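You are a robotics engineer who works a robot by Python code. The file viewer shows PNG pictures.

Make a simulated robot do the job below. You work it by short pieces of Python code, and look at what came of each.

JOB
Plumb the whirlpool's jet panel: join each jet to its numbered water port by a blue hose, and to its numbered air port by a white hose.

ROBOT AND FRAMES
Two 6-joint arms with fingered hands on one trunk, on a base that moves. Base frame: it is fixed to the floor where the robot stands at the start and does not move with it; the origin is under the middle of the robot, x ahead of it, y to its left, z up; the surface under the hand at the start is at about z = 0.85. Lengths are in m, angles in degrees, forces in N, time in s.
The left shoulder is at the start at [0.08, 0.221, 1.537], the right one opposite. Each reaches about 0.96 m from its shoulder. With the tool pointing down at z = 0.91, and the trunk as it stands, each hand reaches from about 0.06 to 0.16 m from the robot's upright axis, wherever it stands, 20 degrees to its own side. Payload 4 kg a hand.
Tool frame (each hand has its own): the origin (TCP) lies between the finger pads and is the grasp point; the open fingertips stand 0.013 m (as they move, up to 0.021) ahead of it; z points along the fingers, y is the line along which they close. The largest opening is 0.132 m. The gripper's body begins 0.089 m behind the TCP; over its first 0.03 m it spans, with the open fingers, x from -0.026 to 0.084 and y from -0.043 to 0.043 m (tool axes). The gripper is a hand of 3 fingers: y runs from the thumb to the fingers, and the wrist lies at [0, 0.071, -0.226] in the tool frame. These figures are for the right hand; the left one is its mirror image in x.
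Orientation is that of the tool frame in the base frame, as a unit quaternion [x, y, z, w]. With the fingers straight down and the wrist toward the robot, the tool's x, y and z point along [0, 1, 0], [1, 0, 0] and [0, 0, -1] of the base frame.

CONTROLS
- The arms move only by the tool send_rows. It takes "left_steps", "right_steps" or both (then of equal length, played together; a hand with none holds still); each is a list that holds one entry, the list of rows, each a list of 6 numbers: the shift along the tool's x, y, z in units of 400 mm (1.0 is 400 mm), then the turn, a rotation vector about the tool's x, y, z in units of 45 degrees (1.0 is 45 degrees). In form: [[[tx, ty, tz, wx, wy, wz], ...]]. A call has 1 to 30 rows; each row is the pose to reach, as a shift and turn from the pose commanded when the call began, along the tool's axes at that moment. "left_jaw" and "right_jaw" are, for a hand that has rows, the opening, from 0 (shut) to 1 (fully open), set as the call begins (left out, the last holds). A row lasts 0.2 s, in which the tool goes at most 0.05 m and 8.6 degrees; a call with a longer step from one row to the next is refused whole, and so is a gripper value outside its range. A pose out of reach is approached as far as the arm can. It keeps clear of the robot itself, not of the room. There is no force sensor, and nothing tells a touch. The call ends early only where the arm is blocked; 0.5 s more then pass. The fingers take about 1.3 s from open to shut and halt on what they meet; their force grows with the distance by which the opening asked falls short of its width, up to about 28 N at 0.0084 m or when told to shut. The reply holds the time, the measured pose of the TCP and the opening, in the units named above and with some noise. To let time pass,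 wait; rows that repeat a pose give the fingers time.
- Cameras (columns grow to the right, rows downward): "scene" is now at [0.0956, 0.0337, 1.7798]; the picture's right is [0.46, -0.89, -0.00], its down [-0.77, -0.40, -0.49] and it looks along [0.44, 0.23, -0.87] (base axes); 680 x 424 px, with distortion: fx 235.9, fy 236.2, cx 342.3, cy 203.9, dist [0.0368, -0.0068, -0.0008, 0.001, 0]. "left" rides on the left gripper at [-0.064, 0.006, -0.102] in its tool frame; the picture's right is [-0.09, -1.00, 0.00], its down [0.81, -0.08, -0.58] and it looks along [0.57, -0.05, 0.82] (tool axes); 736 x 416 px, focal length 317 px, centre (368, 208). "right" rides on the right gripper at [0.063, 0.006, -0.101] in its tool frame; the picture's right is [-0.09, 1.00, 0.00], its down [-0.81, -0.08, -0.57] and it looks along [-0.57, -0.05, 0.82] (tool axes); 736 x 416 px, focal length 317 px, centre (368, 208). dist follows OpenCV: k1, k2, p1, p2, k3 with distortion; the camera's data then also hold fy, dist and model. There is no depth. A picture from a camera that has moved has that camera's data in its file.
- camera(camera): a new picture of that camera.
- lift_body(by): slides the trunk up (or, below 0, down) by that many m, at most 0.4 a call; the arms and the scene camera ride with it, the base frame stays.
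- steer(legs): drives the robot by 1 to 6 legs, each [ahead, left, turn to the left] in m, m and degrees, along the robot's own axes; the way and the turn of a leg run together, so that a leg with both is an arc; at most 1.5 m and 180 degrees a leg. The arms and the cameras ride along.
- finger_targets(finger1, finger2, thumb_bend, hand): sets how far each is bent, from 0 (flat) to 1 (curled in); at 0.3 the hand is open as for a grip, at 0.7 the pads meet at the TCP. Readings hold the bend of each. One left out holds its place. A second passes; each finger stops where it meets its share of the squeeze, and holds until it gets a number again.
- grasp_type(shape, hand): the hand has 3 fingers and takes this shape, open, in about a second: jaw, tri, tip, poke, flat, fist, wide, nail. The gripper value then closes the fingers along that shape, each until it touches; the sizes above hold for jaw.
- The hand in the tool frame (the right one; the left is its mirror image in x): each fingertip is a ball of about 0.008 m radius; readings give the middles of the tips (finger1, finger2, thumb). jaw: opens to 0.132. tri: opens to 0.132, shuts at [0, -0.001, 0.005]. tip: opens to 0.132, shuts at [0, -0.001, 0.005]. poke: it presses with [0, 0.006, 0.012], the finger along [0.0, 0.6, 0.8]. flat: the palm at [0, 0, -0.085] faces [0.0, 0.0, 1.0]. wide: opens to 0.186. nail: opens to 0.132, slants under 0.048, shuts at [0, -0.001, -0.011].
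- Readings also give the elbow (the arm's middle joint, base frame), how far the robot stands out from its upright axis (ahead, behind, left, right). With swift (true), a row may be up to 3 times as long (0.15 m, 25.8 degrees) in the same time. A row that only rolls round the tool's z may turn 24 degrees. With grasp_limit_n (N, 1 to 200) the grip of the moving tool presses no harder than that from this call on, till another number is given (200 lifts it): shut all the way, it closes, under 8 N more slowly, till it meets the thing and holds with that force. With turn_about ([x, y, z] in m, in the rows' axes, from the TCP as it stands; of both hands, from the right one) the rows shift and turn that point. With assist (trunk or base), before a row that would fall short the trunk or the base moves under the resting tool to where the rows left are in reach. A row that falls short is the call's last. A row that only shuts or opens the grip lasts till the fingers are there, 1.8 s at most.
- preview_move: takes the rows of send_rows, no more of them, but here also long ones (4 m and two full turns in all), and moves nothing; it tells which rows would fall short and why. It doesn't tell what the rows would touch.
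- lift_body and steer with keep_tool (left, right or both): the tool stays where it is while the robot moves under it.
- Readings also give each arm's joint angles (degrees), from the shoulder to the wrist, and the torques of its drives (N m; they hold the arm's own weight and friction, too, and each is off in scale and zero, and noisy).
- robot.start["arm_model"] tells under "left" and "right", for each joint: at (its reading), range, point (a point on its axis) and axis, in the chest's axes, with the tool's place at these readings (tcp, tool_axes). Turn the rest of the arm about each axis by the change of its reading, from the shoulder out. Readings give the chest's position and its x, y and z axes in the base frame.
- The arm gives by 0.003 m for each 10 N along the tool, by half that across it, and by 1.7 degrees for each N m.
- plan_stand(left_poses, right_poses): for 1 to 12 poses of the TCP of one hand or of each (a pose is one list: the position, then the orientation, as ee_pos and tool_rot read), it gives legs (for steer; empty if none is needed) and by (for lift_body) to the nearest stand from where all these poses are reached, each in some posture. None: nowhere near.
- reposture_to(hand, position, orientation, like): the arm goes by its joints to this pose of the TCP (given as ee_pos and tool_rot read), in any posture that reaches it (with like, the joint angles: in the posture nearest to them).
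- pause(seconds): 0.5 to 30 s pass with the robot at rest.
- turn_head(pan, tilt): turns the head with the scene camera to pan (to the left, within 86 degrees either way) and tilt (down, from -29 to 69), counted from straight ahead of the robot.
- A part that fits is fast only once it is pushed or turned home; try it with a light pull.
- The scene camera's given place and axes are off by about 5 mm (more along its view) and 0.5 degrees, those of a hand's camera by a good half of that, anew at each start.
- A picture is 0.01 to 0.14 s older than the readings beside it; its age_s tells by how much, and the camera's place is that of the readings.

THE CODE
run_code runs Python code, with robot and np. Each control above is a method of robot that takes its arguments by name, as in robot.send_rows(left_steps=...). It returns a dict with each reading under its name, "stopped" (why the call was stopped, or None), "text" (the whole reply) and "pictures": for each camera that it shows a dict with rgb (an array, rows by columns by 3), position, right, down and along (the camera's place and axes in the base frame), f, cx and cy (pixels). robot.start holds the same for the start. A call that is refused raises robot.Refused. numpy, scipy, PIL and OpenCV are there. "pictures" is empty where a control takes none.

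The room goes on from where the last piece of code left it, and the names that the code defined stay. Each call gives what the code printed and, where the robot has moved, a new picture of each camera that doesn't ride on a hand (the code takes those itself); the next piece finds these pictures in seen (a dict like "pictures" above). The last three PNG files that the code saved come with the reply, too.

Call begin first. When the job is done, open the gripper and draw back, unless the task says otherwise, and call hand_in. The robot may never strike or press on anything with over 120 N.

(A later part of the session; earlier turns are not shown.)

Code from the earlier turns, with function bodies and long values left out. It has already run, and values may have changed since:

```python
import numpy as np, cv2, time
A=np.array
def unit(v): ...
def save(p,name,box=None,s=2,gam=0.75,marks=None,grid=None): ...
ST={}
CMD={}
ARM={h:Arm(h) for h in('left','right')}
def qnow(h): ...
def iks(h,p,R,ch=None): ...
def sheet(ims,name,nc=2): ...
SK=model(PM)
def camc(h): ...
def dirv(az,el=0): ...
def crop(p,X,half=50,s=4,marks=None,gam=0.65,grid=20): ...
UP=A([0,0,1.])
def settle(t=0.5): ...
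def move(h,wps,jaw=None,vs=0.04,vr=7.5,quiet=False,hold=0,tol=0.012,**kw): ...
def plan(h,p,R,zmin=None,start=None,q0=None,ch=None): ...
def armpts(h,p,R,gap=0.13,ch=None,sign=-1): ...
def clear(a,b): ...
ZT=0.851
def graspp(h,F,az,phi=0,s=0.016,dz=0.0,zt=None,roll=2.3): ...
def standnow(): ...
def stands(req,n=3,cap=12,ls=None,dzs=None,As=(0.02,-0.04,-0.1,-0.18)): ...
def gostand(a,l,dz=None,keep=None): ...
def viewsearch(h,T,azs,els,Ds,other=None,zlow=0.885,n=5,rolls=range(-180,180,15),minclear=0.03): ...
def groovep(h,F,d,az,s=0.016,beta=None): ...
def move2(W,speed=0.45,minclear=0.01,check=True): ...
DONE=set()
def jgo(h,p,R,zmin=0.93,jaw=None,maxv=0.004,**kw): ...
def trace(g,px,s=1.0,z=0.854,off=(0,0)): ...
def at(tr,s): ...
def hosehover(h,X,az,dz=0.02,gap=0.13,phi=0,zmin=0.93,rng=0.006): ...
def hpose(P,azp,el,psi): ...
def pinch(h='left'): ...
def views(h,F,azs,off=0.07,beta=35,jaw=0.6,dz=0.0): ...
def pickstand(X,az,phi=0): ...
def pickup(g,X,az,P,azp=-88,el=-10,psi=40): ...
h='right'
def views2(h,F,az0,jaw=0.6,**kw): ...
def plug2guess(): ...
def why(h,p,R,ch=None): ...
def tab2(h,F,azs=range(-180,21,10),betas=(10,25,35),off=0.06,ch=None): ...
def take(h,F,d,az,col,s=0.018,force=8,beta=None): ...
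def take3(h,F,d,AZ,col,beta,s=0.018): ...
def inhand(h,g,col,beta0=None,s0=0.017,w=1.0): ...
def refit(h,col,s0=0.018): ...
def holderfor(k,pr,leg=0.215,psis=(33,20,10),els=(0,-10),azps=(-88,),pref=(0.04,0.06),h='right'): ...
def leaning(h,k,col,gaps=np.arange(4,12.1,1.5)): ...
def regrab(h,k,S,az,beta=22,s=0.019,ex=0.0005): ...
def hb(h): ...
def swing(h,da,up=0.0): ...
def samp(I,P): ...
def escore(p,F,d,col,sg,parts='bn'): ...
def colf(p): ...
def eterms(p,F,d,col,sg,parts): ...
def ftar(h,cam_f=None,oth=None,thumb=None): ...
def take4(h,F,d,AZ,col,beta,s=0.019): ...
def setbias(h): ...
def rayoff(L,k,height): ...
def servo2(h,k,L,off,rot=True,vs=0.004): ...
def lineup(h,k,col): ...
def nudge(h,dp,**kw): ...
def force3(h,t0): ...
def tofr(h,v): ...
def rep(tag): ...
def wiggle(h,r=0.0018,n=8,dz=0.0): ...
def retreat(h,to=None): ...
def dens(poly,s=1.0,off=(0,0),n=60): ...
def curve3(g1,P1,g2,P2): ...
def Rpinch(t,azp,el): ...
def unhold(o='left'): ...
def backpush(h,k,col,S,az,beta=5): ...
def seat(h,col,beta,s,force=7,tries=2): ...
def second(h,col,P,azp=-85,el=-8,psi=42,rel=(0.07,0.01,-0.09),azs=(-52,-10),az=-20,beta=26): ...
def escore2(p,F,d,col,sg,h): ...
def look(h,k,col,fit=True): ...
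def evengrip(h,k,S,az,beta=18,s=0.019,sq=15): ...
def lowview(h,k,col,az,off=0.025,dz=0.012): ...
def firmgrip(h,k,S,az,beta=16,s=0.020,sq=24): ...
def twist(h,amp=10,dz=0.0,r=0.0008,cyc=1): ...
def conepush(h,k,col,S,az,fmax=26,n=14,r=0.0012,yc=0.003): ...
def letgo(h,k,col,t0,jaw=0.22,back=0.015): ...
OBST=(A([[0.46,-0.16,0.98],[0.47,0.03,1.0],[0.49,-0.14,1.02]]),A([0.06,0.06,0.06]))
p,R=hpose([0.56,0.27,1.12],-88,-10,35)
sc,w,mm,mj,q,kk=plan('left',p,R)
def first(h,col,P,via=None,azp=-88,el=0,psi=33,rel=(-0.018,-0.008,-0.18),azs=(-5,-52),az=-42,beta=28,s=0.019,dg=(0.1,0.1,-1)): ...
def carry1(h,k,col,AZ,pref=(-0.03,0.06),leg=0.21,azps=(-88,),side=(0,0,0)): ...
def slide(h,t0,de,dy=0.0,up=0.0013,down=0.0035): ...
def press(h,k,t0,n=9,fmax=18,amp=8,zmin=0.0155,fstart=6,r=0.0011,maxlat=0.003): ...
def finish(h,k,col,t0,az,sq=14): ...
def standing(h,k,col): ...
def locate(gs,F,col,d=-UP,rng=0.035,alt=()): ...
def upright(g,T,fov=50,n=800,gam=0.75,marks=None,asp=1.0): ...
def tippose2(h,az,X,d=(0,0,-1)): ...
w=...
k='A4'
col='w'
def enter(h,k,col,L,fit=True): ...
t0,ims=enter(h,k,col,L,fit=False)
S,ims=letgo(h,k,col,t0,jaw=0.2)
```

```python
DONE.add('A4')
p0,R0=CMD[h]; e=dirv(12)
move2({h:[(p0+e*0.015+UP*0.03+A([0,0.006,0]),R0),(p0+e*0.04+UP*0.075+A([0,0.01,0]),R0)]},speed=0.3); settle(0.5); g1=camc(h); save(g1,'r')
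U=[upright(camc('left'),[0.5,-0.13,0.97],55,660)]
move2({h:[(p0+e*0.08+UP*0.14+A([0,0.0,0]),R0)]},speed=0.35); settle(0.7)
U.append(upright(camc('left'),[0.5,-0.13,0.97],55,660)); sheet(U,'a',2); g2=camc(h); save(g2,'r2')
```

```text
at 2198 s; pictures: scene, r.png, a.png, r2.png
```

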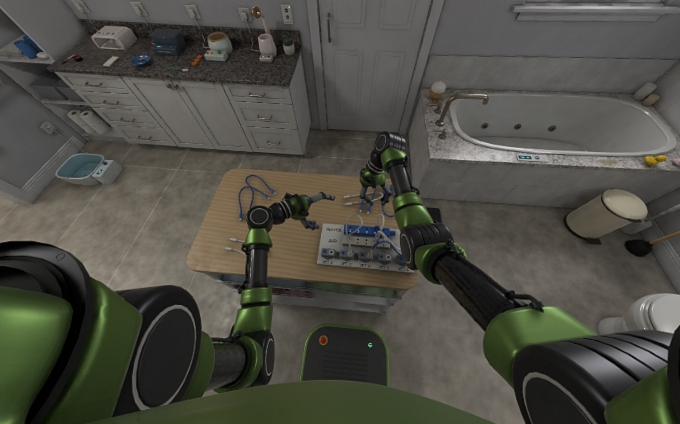

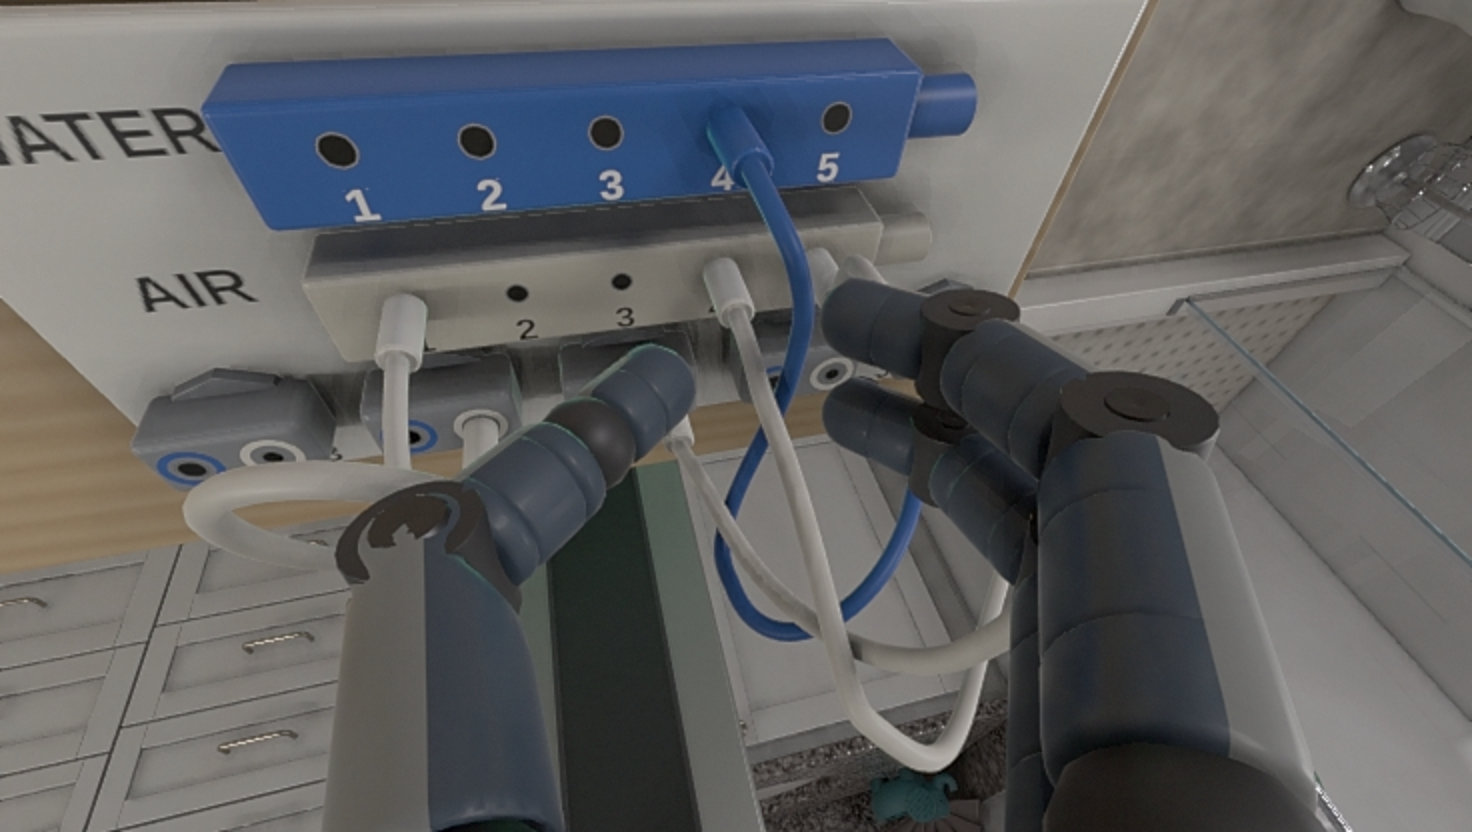

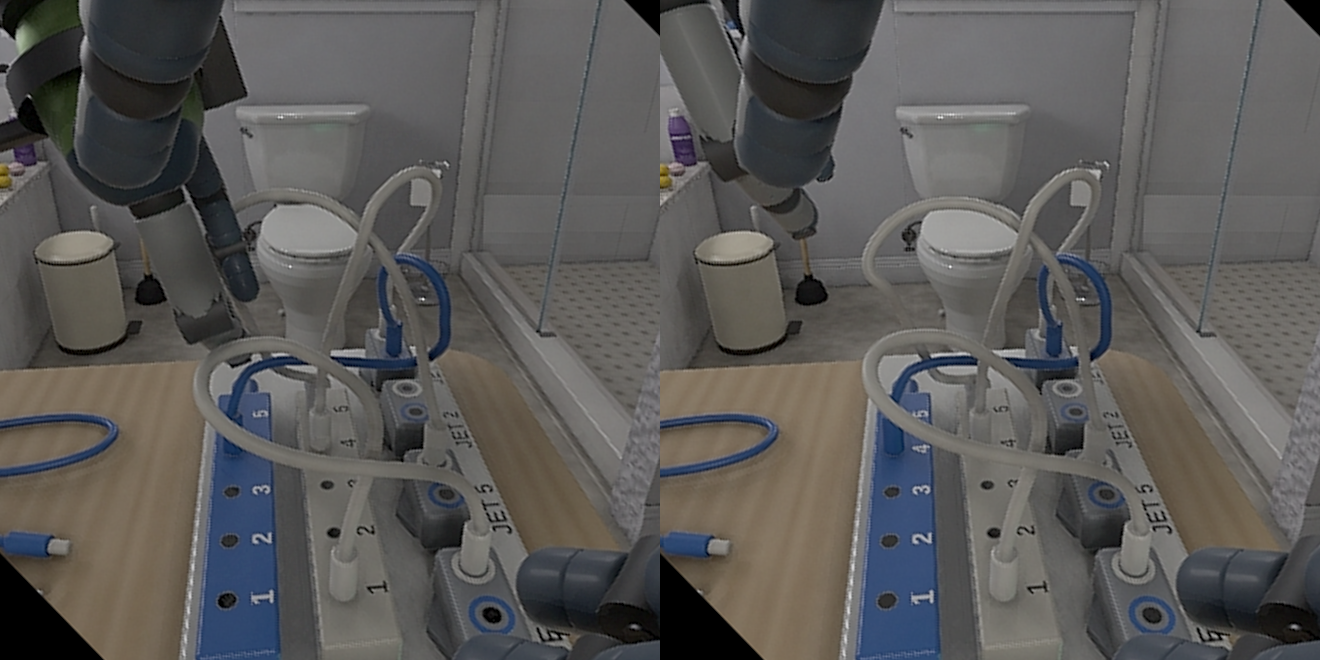

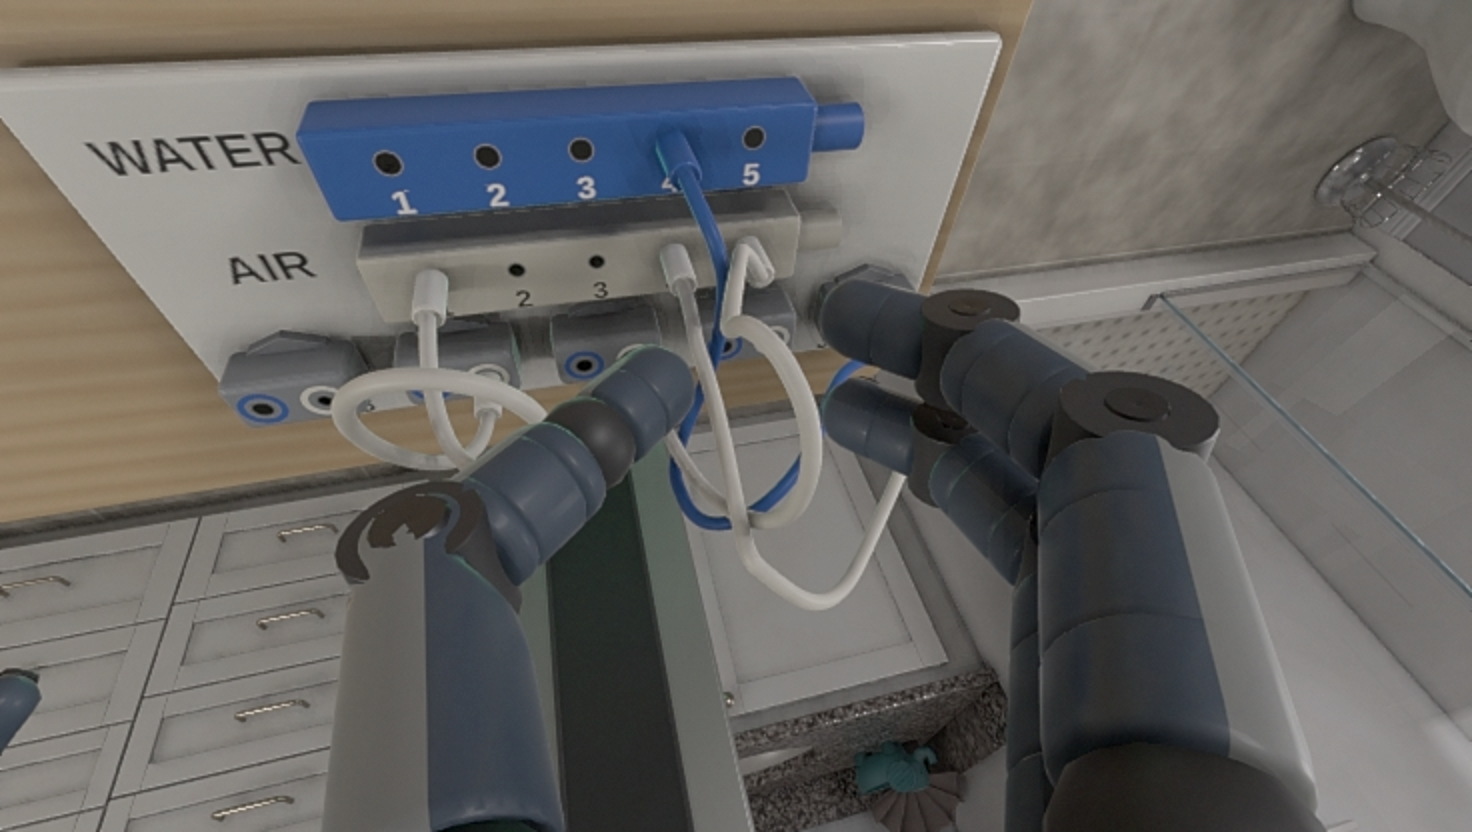

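```python
print(standnow()); print('right'); tab2('right',SK['J2w'],azs=range(-220,61,10),betas=(10,20,30),off=0.0)
print('left'); tab2('left',SK['J2w'],azs=range(-60,221,10),betas=(10,20,30),off=0.0)
for a in(-50,-100,-120,-140,-160):
    print(a,[np.round(q).tolist() for q,m in iks('right',*groovep('right',SK['J2w'],-UP,a,beta=20),None)])
print(ARM['right'].rng)
```

```text
(np.float64(-0.02726069013838895), np.float64(-0.09317550522094711), 0.043099999999999916, 7.8)
right
az    -220  -210  -200  -190  -180  -170  -160  -150  -140  -130  -120  -110  -100   -90   -80   -70   -60   -50   -40   -30   -20   -10     0    10    20    30    40    50    60  
b10     -36    06    46    96   156   216   19e   17e   16e   14e   13e   12e   12e   12e   -27    37   16e   17e   19e   21e   24e   26e   266   206   156   106    66    26   -16 
b20     -26    26    76   136   19e   16e   14e   12e   10e    9e    9e    9e   10e    27   -17   127   18e   21e   24e   27e   29e   266   216   166   116    76    36    06   -26 
b30     -16    36    96   166   15e   12e    9e    7e    6e    5e    6e    7e    67   -47    97   18e   22e   25e   29e   326   266   226   176   136    96    66    36    06   -16 
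left
az     -60   -50   -40   -30   -20   -10     0    10    20    30    40    50    60    70    80    90   100   110   120   130   140   150   160   170   180   190   200   210   220  
b10     ---   ---    0r    6r   12r   14i   14i   14i   13i   13i   12i    57   -57    7i    6i    4i    2i    0i    0i   -1i   -2i   -3i   -3i   -3i   -3i   -2i   -1i    0i   --- 
b20     ---   ---   ---   ---   ---   ---    4r   12r   17i   17i   16i   137    07    17   10i    8i    5i    3i    1i   -1i   -2i   -4i   -5i   -5i   -6i   -6i   -5i   -4i   --- 
b30     ---   ---   ---   ---   ---   ---   ---   ---    2r   12r   20i   20i    97   -57    87   12i    9i    6i    2i    0i   -3i   -5i   -7i   -8i   -9i   -9i   -9i   ---   --- 
-50 [[4.0, -3.0, 88.0, -139.0, 64.0, -41.0], [4.0, -3.0, 88.0, 41.0, -64.0, 139.0]]
-100 [[-5.0, -14.0, 98.0, 179.0, 40.0, 30.0], [-5.0, -14.0, 98.0, -1.0, -40.0, -150.0]]
-120 [[-12.0, -16.0, 99.0, 153.0, 46.0, 70.0], [-12.0, -16.0, 99.0, -27.0, -46.0, -110.0]]
-140 [[-20.0, -14.0, 98.0, 140.0, 62.0, 97.0], [-20.0, -14.0, 98.0, -40.0, -62.0, -83.0]]
-160 [[-25.0, -11.0, 95.0, 136.0, 79.0, 117.0], [-25.0, -11.0, 95.0, -44.0, -79.0, -63.0]]
[[-107.  107.]
 [ -66.  124.]
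 [   2.  147.]
 [-164.  164.]
 [-115.  115.]
 [-172.  172.]]
at 2198 s; pictures: none, as the robot has not moved
```

```python
print(OBST)
OBST[:]=[(A([0.50,0.02,0.97]),0.07),(A([0.51,-0.14,0.99]),0.08),(A([0.44,-0.2,1.0]),0.09)] if isinstance(OBST[0],tuple) else OBST
p0,R0=CMD[h]; move2({h:[(p0+A([-0.02,-0.12,0.09]),R0)]},speed=0.7)
move(h,CMD[h],jaw=0.6,hold=2,quiet=True,grasp_limit_n=200)
p,R=groovep(h,SK['J2w']+UP*0.10+dirv(-160)*0.13,-UP,-160,beta=20); print(why(h,p,R))
sc,w,mm,mj,q,kk=plan(h,p,R); print(sc,len(w),mm,mj,q,kk)
```

```text
(array([[ 0.46, -0.16,  0.98],
       [ 0.47,  0.03,  1.  ],
       [ 0.49, -0.14,  1.02]]), array([0.06, 0.06, 0.06]))
Traceback (most recent call last):
  File "code271", line 2, in <module>
    OBST[:]=[(A([0.50,0.02,0.97]),0.07),(A([0.51,-0.14,0.99]),0.08),(A([0.44,-0.2,1.0]),0.09)] if isinstance(OBST[0],tuple) else OBST
    ~~~~^^^
TypeError: 'tuple' object does not support item assignment
at 2198 s; pictures: none, as the robot has not moved
```

```python
OBST=(A([[0.50,0.02,0.97],[0.51,-0.14,0.99],[0.44,-0.2,1.0]]),A([0.07,0.08,0.08]))
p0,R0=CMD[h]; move2({h:[(p0+A([-0.02,-0.12,0.09]),R0)]},speed=0.7)
move(h,CMD[h],jaw=0.6,hold=2,quiet=True,grasp_limit_n=200)
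for off,dz in((0.13,0.10),(0.10,0.08),(0.08,0.10)):
  for a in(-150,-165,-180):
    p,R=groovep(h,SK['J2w']+UP*dz+dirv(a)*off,-UP,a,beta=20); print(off,dz,a,why(h,p,R))
p,R=groovep(h,SK['J2w']+UP*0.08+dirv(-175)*0.10,-UP,-175,beta=20)
sc,w,mm,mj,q,kk=plan(h,p,R); print(sc,len(w),mm,mj,q,kk)
```

```text
Traceback (most recent call last):
  File "code272", line 2, in <module>
    p0,R0=CMD[h]; move2({h:[(p0+A([-0.02,-0.12,0.09]),R0)]},speed=0.7)
                  ~~~~~^^^^^^^^^^^^^^^^^^^^^^^^^^^^^^^^^^^^^^^^^^^^^^^
Exception: no path right: margin -11 step 4
at 2198 s; pictures: none, as the robot has not moved
```

```python
p0,R0=CMD[h]; print(p0,qnow(h).round(0))
p1,R1=groovep(h,A([0.58,-0.26,1.08]),-UP,-45,beta=22); print(why(h,p1,R1))
move2({h:[(p1,R1)]},speed=0.7)
move(h,CMD[h],jaw=0.6,hold=2,quiet=True,grasp_limit_n=200)
for off,dz in((0.13,0.10),(0.10,0.08),(0.08,0.10)):
  for a in(-150,-165,-180):
    p,R=groovep(h,SK['J2w']+UP*dz+dirv(a)*off,-UP,a,beta=20); print(off,dz,a,why(h,p,R))
p,R=groovep(h,SK['J2w']+UP*0.08+dirv(-175)*0.10,-UP,-175,beta=20)
sc,w,mm,mj,q,kk=plan(h,p,R); print(sc,len(w),mm,mj,q,kk)
```

```text
[ 0.5899 -0.0969  1.0616] [ -13.   37.   57.   30. -104.  107.]
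  216 
0.13 0.1 -150   -9e 
0.13 0.1 -165   -4e 
0.13 0.1 -180   -26 
0.1 0.08 -150   -4e 
0.1 0.08 -165    0e 
0.1 0.08 -180    26 
0.08 0.1 -150   -1e 
0.08 0.1 -165    2e 
0.08 0.1 -180    16 
5.140000000000001 38 7.5628238347459416 2.829954597297302 [ -39.0452  -20.7383  116.2282  -43.3721 -107.4372  -50.167 ] 1
at 2203 s; pictures: scene
```

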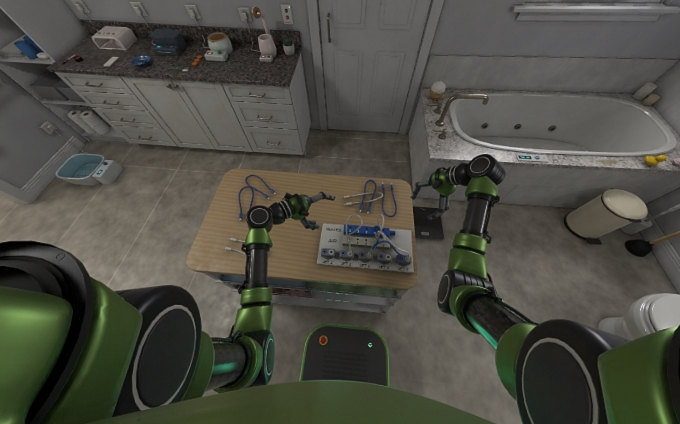

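```python
def reqn(k,az,P,azp=-88,el=0,psis=(33,)):
    r=[]
    for b in(28,12):
        for dz,off in((0,0),(0.11,0.0),(0.11,0.07)): r.append(('right',*groovep('right',SK[k]+UP*dz+dirv(az)*off,-UP,az,s=.018,beta=b)))
    for ps in psis:
        for dz in(0,0.09): r.append(('left',*hpose(A(P)+UP*dz,azp,el,ps)))
    return r
for az in(-135,-150,-170):
    r=stands(reqn('J2w',az,SK['J2w']+A([0.0,0.03,0.22])),n=4,cap=15,As=(-0.03,-0.08,-0.13,-0.18,-0.24)); print(az,[np.round(x[1:],3).tolist() for x in r])
```

```text
-135 [[21.0, -0.18, -0.1, -0.054], [15.0, -0.13, -0.15, -0.054], [16.0, -0.13, -0.2, -0.005], [21.0, -0.18, -0.05, -0.054]]
-150 [[16.0, -0.18, -0.1, -0.054], [19.0, -0.18, -0.05, -0.054], [15.0, -0.13, -0.15, -0.005], [16.0, -0.18, -0.0, -0.054]]
-170 [[14.0, -0.13, 0.1, -0.054], [12.0, -0.13, -0.0, -0.005], [12.0, -0.13, 0.05, -0.054], [12.0, -0.13, 0.15, -0.103]]
at 2203 s; pictures: none, as the robot has not moved
```

```python
print(CMD['left'][0],CMD['right'][0])
# step back first at the present height, then lower, keeping the hands above the arches
p0,R0=CMD['right']
gostand(-0.18,-0.07,standnow()[2]); print(standnow(),CMD['left'][0],CMD['right'][0])
move2({'left':(CMD['left'][0]+A([0.1,0.05,0.08]),CMD['left'][1]),'right':(CMD['right'][0]+A([0.05,-0.08,0.07]),CMD['right'][1])},speed=0.7)
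gostand(-0.18,-0.07,-0.054); print(standnow(),CMD['left'][0],CMD['right'][0])
for off,dz in((0.13,0.10),(0.10,0.08),(0.08,0.10)):
  for a in(-135,-150,-165,-180):
    p,R=groovep(h,SK['J2w']+UP*dz+dirv(a)*off,-UP,a,beta=25); print(off,dz,a,why(h,p,R),end=' | ')
  print()
```

```text
[0.4925 0.0917 1.0814] [ 0.5827 -0.2598  1.1004]
stand [-0.18  -0.071  0.043  7.   ]
(np.float64(-0.1803530231771104), np.float64(-0.07077935455255777), 0.04279999999999995, 7.0) [0.3411 0.0917 1.0817] [ 0.4283 -0.2588  1.1014]
stand [-0.18  -0.071 -0.055  7.   ]
(np.float64(-0.1803530231771104), np.float64(-0.07077935455255777), -0.05479999999999996, 7.0) [0.4404 0.1414 1.066 ] [ 0.4785 -0.3391  1.073 ]
0.13 0.1 -135   15e  | 0.13 0.1 -150   13e  | 0.13 0.1 -165   15e  | 0.13 0.1 -180    16  | 
0.1 0.08 -135   17e  | 0.1 0.08 -150   16e  | 0.1 0.08 -165   19e  | 0.1 0.08 -180    56  | 
0.08 0.1 -135   21e  | 0.08 0.1 -150   20e  | 0.08 0.1 -165   186  | 0.08 0.1 -180    56  |
at 2209 s; pictures: scene
```

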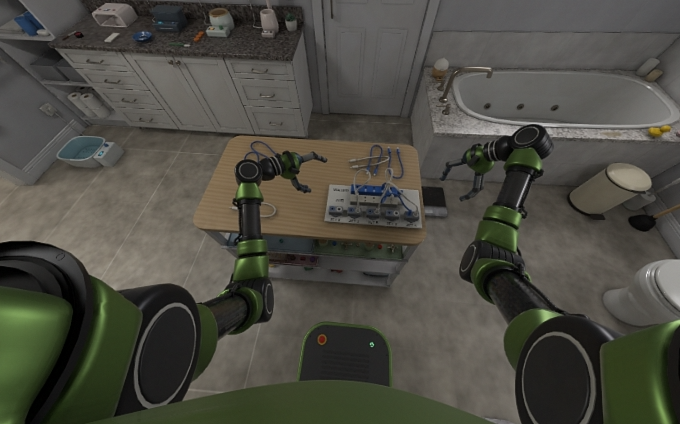

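```python
p,R=groovep(h,SK['J2w']+UP*0.05+dirv(-160)*0.11,-UP,-160,beta=30); print(why(h,p,R))
jgo(h,p,R,zmin=0.93); settle(0.7); gA=camc(h); save(gA,'r'); print(qnow(h).round(0))
gL=camc('left'); upright(gL,[0.47,-0.15,0.97],50,800).save('u.png')
```

```text
12e 
[-15. -13. 119. -42. -80. -79.]
at 2225 s; pictures: scene, r.png, u.png
```

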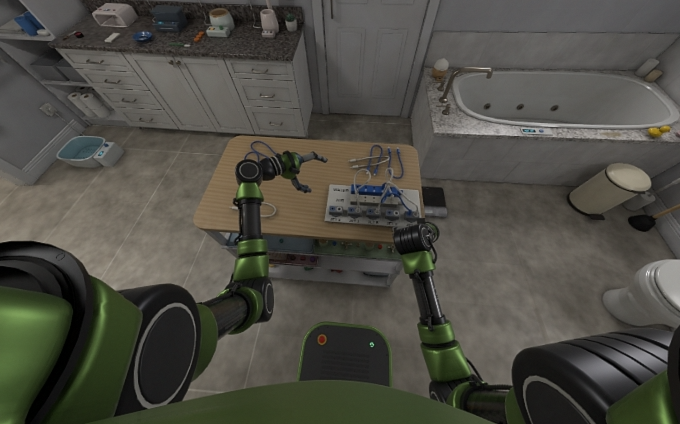

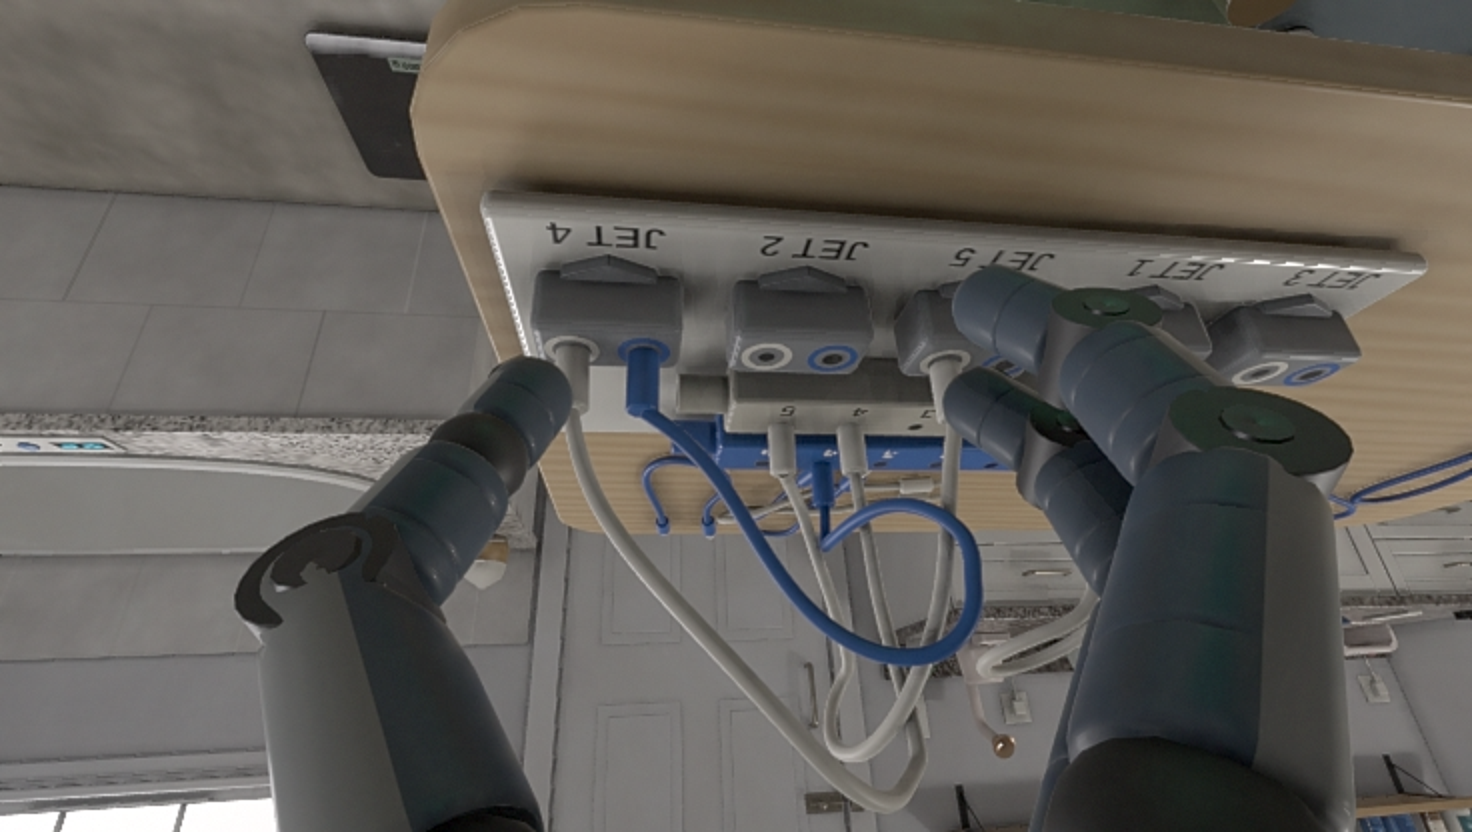

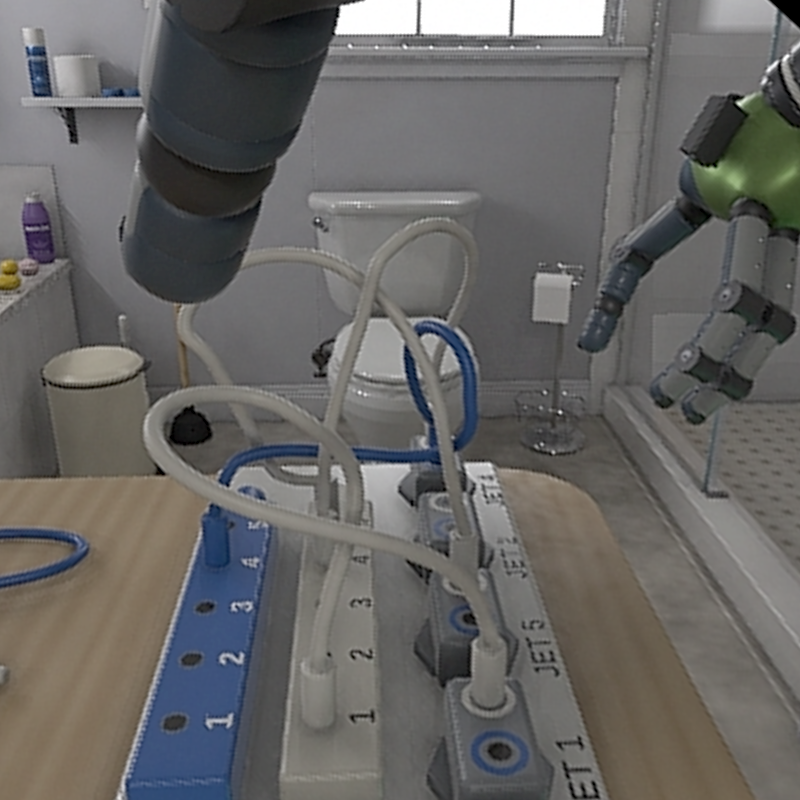

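```python
ims=[]
for k_,c_ in(('J4w','w'),('J4b','b'),('A4','w'),('A5','w'),('W4','b')):
    S=standing(h,k_,c_); ims.append(S['im'].resize((400,400)))
ims.append(crop(S['gp'],SK['J5w']+UP*0.01,30,6.7).resize((400,400)))
sheet(ims,'a',3)
```

```text
standing J4w n=10 gap -1.2 mm tilt [-0.4 -3.6] off [-0.  0.] sc 0.35
standing J4b n=10 gap 0.9 mm tilt [3.8 0.1] off [0.1 0. ] sc 0.55
standing A4 n=9 gap 1.9 mm tilt [0.9 1.7] off [ 0.1 -0. ] sc 0.53
standing A5 n=9 gap 2.5 mm tilt [1.2 1.3] off [ 0.  -0.1] sc 0.48
standing W4 n=10 gap -1.0 mm tilt [-1.5  3. ] off [ 0.1 -0.2] sc 0.49
at 2225 s; pictures: a.png
```

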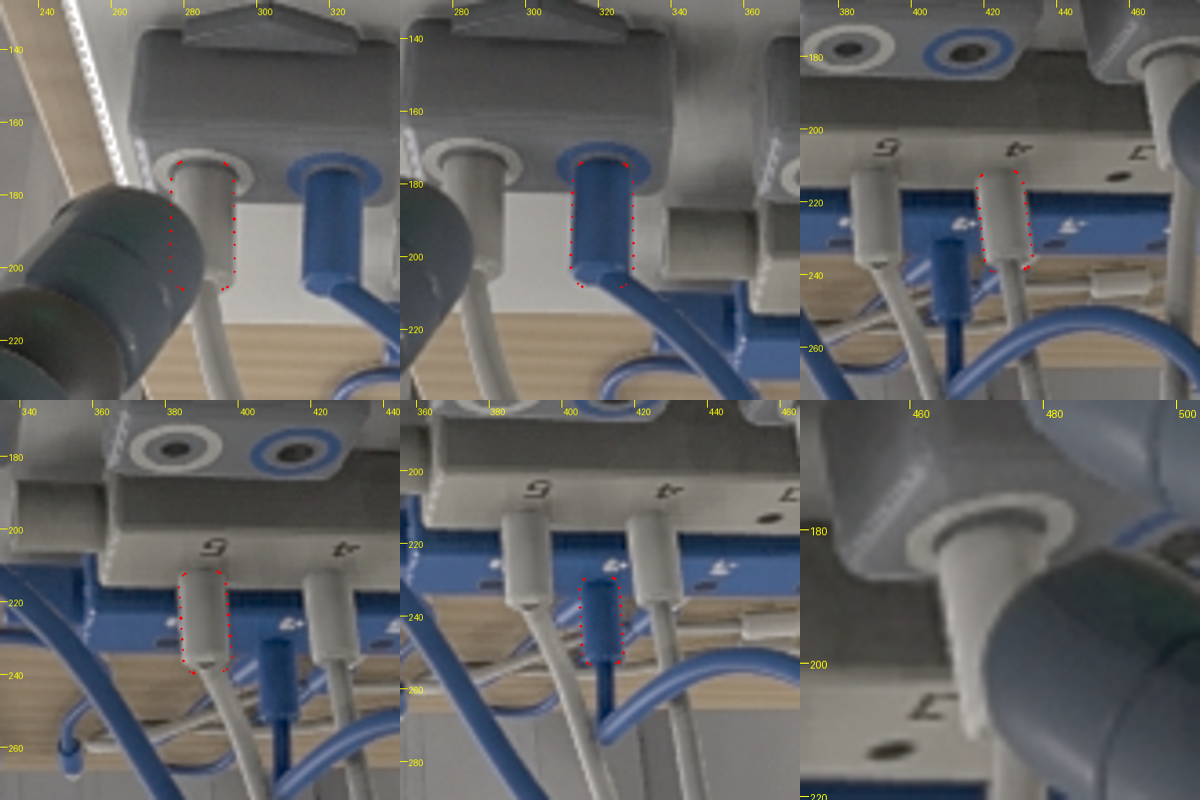

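```python
move2({'right':(CMD['right'][0]+A([-0.02,-0.02,0.12]),CMD['right'][1])},speed=0.7)
T=A([0.37,0.41,ZT])
cand=viewsearch('left',T,[0,30,-30,60,-60,90,-90,180,135,-135],[75,65],[0.27,0.3],zlow=0.95)
c=cand[0]; jgo('left',c[7],c[8],zmin=0.95); settle(); gl=camc('left'); save(gl,'l',grid=50)
```

```text
[(0, 75, 0.3, -60, 21, np.float64(0.331)), (0, 75, 0.27, -60, 22, np.float64(0.332)), (0, 75, 0.27, -75, 22, np.float64(0.33)), (0, 75, 0.3, -75, 21, np.float64(0.33)), (0, 75, 0.3, -45, 23, np.float64(0.338))]
at 2230 s; pictures: scene, l.png
```

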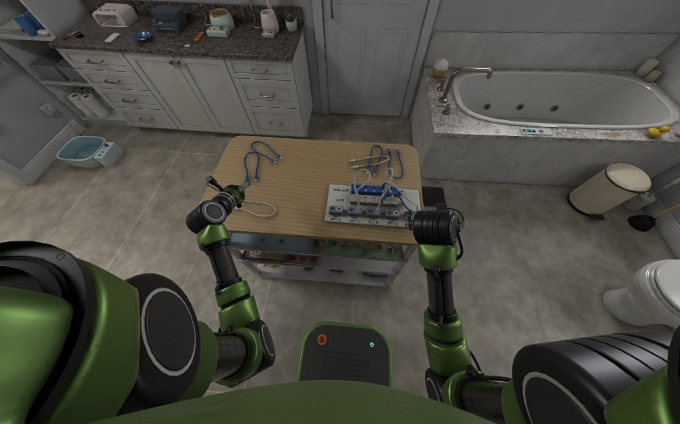

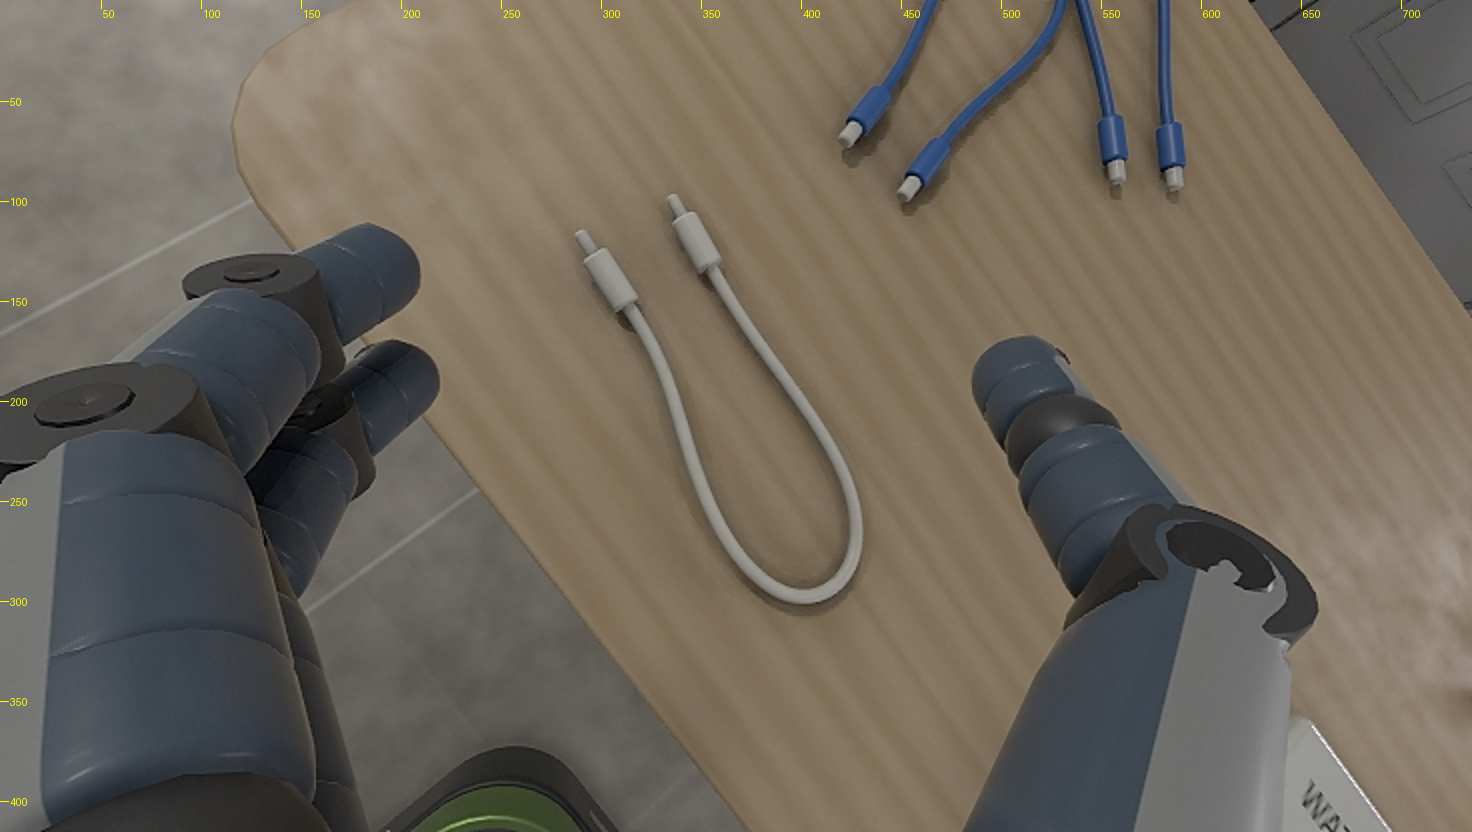

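```python
tr=trace(gl,[(712,268),(735,312),(775,365),(815,420),(845,475),(857,530),(843,580),(805,597),(760,580),(722,535),(695,470),(675,400),(655,350),(630,305)],2.0)
X,az=at(tr,0.108); print(tr[1][-1],X,az)
def pickstand(X,az,phi=0,As=(0.02,-0.03,-0.08,-0.13,-0.18)):
    rp=[('left',*graspp('left',X,az,s=0,dz=dz,phi=phi)) for dz in(0,0.08)]
    r=stands(rp,n=3,cap=14,As=As,ls=np.arange(-0.45,0.61,0.05)); print([np.round(x[1:],3).tolist() for x in r]); return r[0][2:]
st=pickstand(X,az); print(st)
p,R=graspp('left',X,az,s=0); print(R.as_matrix().round(2), why('left',p,R))
```

```text
0.3572024042362 [0.4009 0.3714 0.854 ] -93.24212465246613
[[24.0, -0.18, -0.05, -0.054], [30.0, -0.18, -0.1, -0.054], [21.0, -0.18, -0.05, -0.103]]
(-0.18, np.float64(-0.05), np.float64(-0.054))
[[-0.06 -1.   -0.04]
 [-1.    0.06  0.  ]
 [-0.    0.04 -1.  ]]   327
at 2230 s; pictures: none, as the robot has not moved
```

```python
g,X,az,im=hosehover('left',X,az,rng=0.008); print(X,az); im.save('a.png'); print(ST['left_fingertips'])
```

```text
ridge off -3.0 mm az -93 sc 0.38
[0.3979 0.3716 0.854 ] -93.24212465246613
[[-0.0122, 0.0163, -0.0112], [0.0112, 0.0153, -0.0103], [-0.0004, -0.0185, -0.0118]]
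at 2239 s; pictures: scene, a.png
```

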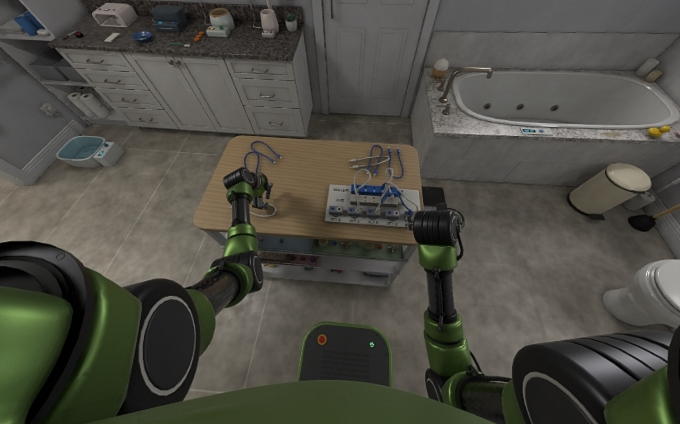

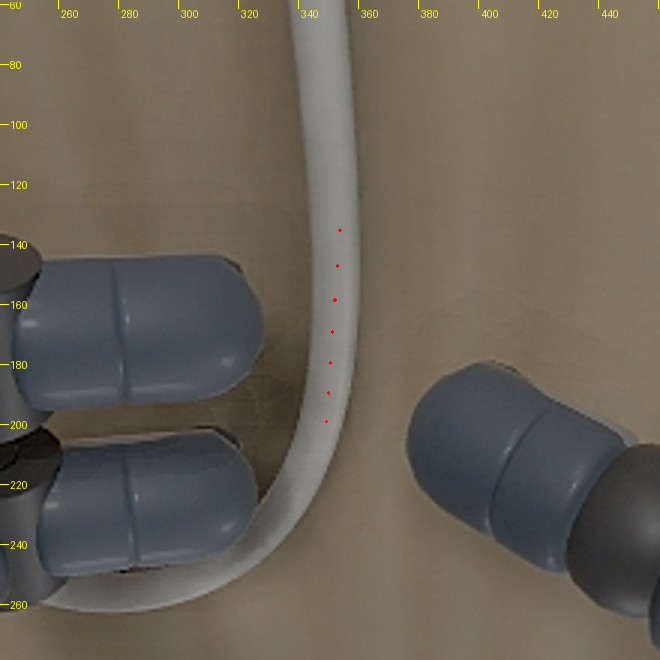

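```python
ims=pickup(g,X,az,A([0.42,0.28,1.17])); sheet([i.resize((440,440)) for i in ims],'a',3); print(ST['left_fingertips'])
```

```text
touch dtq [-2.5 -1.1] lag [ 0.3 -0.2  0.3]
tips [[-0.0115, 0.0058, -0.01], [0.0122, 0.0063, -0.0101], [-0.0007, -0.0086, -0.0121]] 0.0002
lift path 15 4 [  30.   41.   44.  110. -100.  131.] 0
[[-0.0115, 0.0058, -0.01], [0.0122, 0.0063, -0.0101], [-0.0007, -0.0086, -0.0121]]
at 2255 s; pictures: scene, a.png
```

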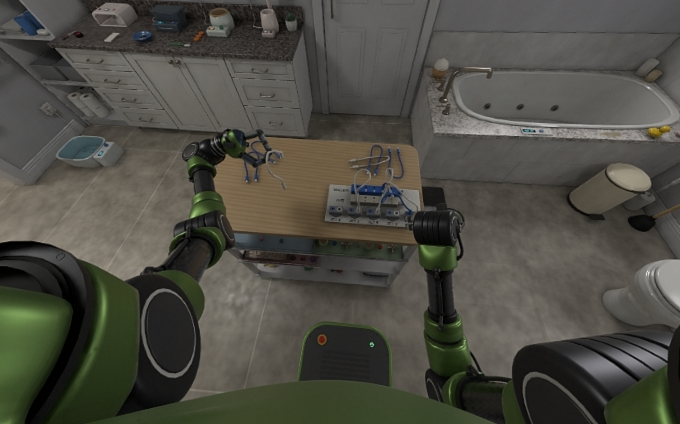

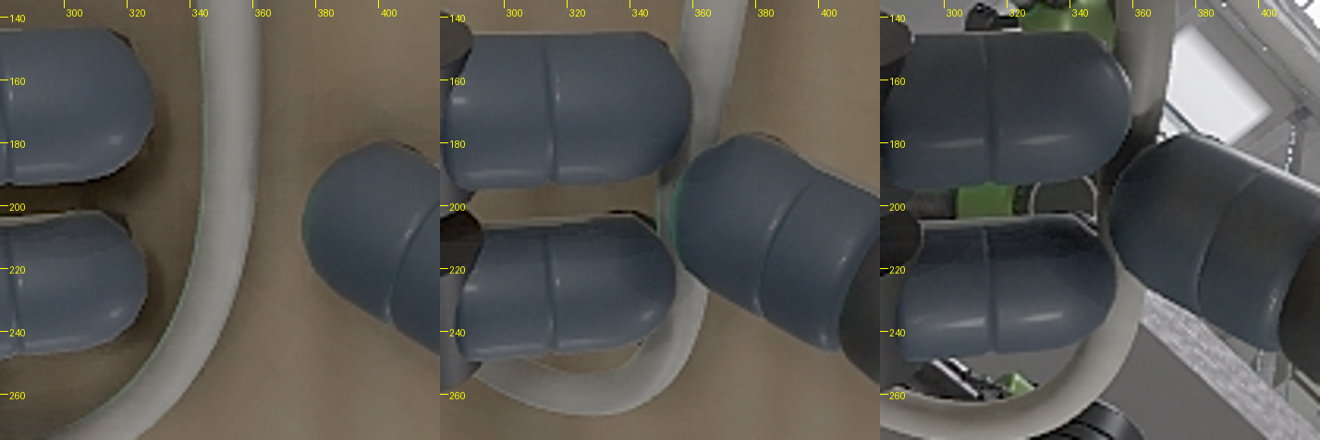

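```python
for P in([0.38,-0.10,1.2],[0.38,-0.14,1.2],[0.39,-0.14,1.18],[0.40,-0.17,1.2]):
    pl=hpose(P,-88,0,33); Fg=A(P)+A([-0.018,-0.008,-0.18]); Ol=armpts('left',*pl,0.0)
    print(P,'left',why('left',*pl))
    for a in(-120,-135,-150,-165,-180):
        pr=groovep(h,Fg,-UP,a,s=0.019,beta=28); pv=(pr[0]+dirv(a)*0.06+UP*0.035,pr[1])
        print('   ',a,why(h,*pr),why(h,*pv),'clear %.3f %.3f'%(clear(Ol,armpts(h,*pr,0.04)),clear(Ol,armpts(h,*pv,0.08))))
```

```text
[0.38, -0.1, 1.2] left   36e 
    -120   23e    144  clear 0.025 0.077
    -135   23e    134  clear 0.026 0.078
    -150   216    154  clear 0.025 0.073
    -165   106     36  clear 0.021 0.062
    -180    06    -96  clear 0.017 0.052
[0.38, -0.14, 1.2] left   35i 
    -120   21e    134  clear 0.025 0.077
    -135   21e    114  clear 0.026 0.078
    -150   22e    124  clear 0.025 0.073
    -165   136     66  clear 0.021 0.062
    -180    16    -66  clear 0.017 0.052
[0.39, -0.14, 1.18] left   35i 
    -120   21e    164  clear 0.025 0.077
    -135   21e    144  clear 0.026 0.078
    -150   22e    154  clear 0.025 0.073
    -165   166     96  clear 0.021 0.062
    -180    46    -36  clear 0.017 0.052
[0.4, -0.17, 1.2] left   32i 
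    -120   22e    154  clear 0.025 0.077
    -135   22e    124  clear 0.026 0.078
    -150   23e    124  clear 0.025 0.073
    -165   166    106  clear 0.021 0.062
    -180    56    -26  clear 0.017 0.052
at 2255 s; pictures: none, as the robot has not moved
```

```python
def first2(h,col,P,via=None,azp=-88,el=0,psi=33,rel=(-0.018,-0.008,-0.18),azs=(-160,-112),dg=(0.1,0.1,-1)):
    move2({'left':[hpose(v,azp,el-5,psi) for v in (via or [])]+[hpose(P,azp,el,psi)]},speed=0.45); settle(2.0); Fg=pinch()+A(rel)
    gs=views(h,Fg,list(azs),off=0.06,beta=28)
    F,d,ims=locate(gs,Fg,col,d=unit(dg),rng=0.04); print(F-pinch())
    return F,d,gs,ims
col='w'; k='J2w'
move2({'right':(CMD['right'][0]+A([-0.02,-0.04,0.0]),CMD['right'][1])},speed=0.7)
F,d,gs,ims=first2(h,col,[0.38,-0.14,1.2],via=[[0.37,0.15,1.22],[0.36,0.0,1.22]])
sheet(ims,'a',3); save(gs[-1],'r')
```

```text
view az -160 beta 28 margin 11
view az -112 beta 28 margin 15
locate [ 0.3671 -0.1503  1.0223] [ 0.0074  0.037  -0.9993] [np.float64(0.49), np.float64(0.41)]
[-0.0129 -0.0103 -0.1777]
at 2269 s; pictures: scene, a.png, r.png
```

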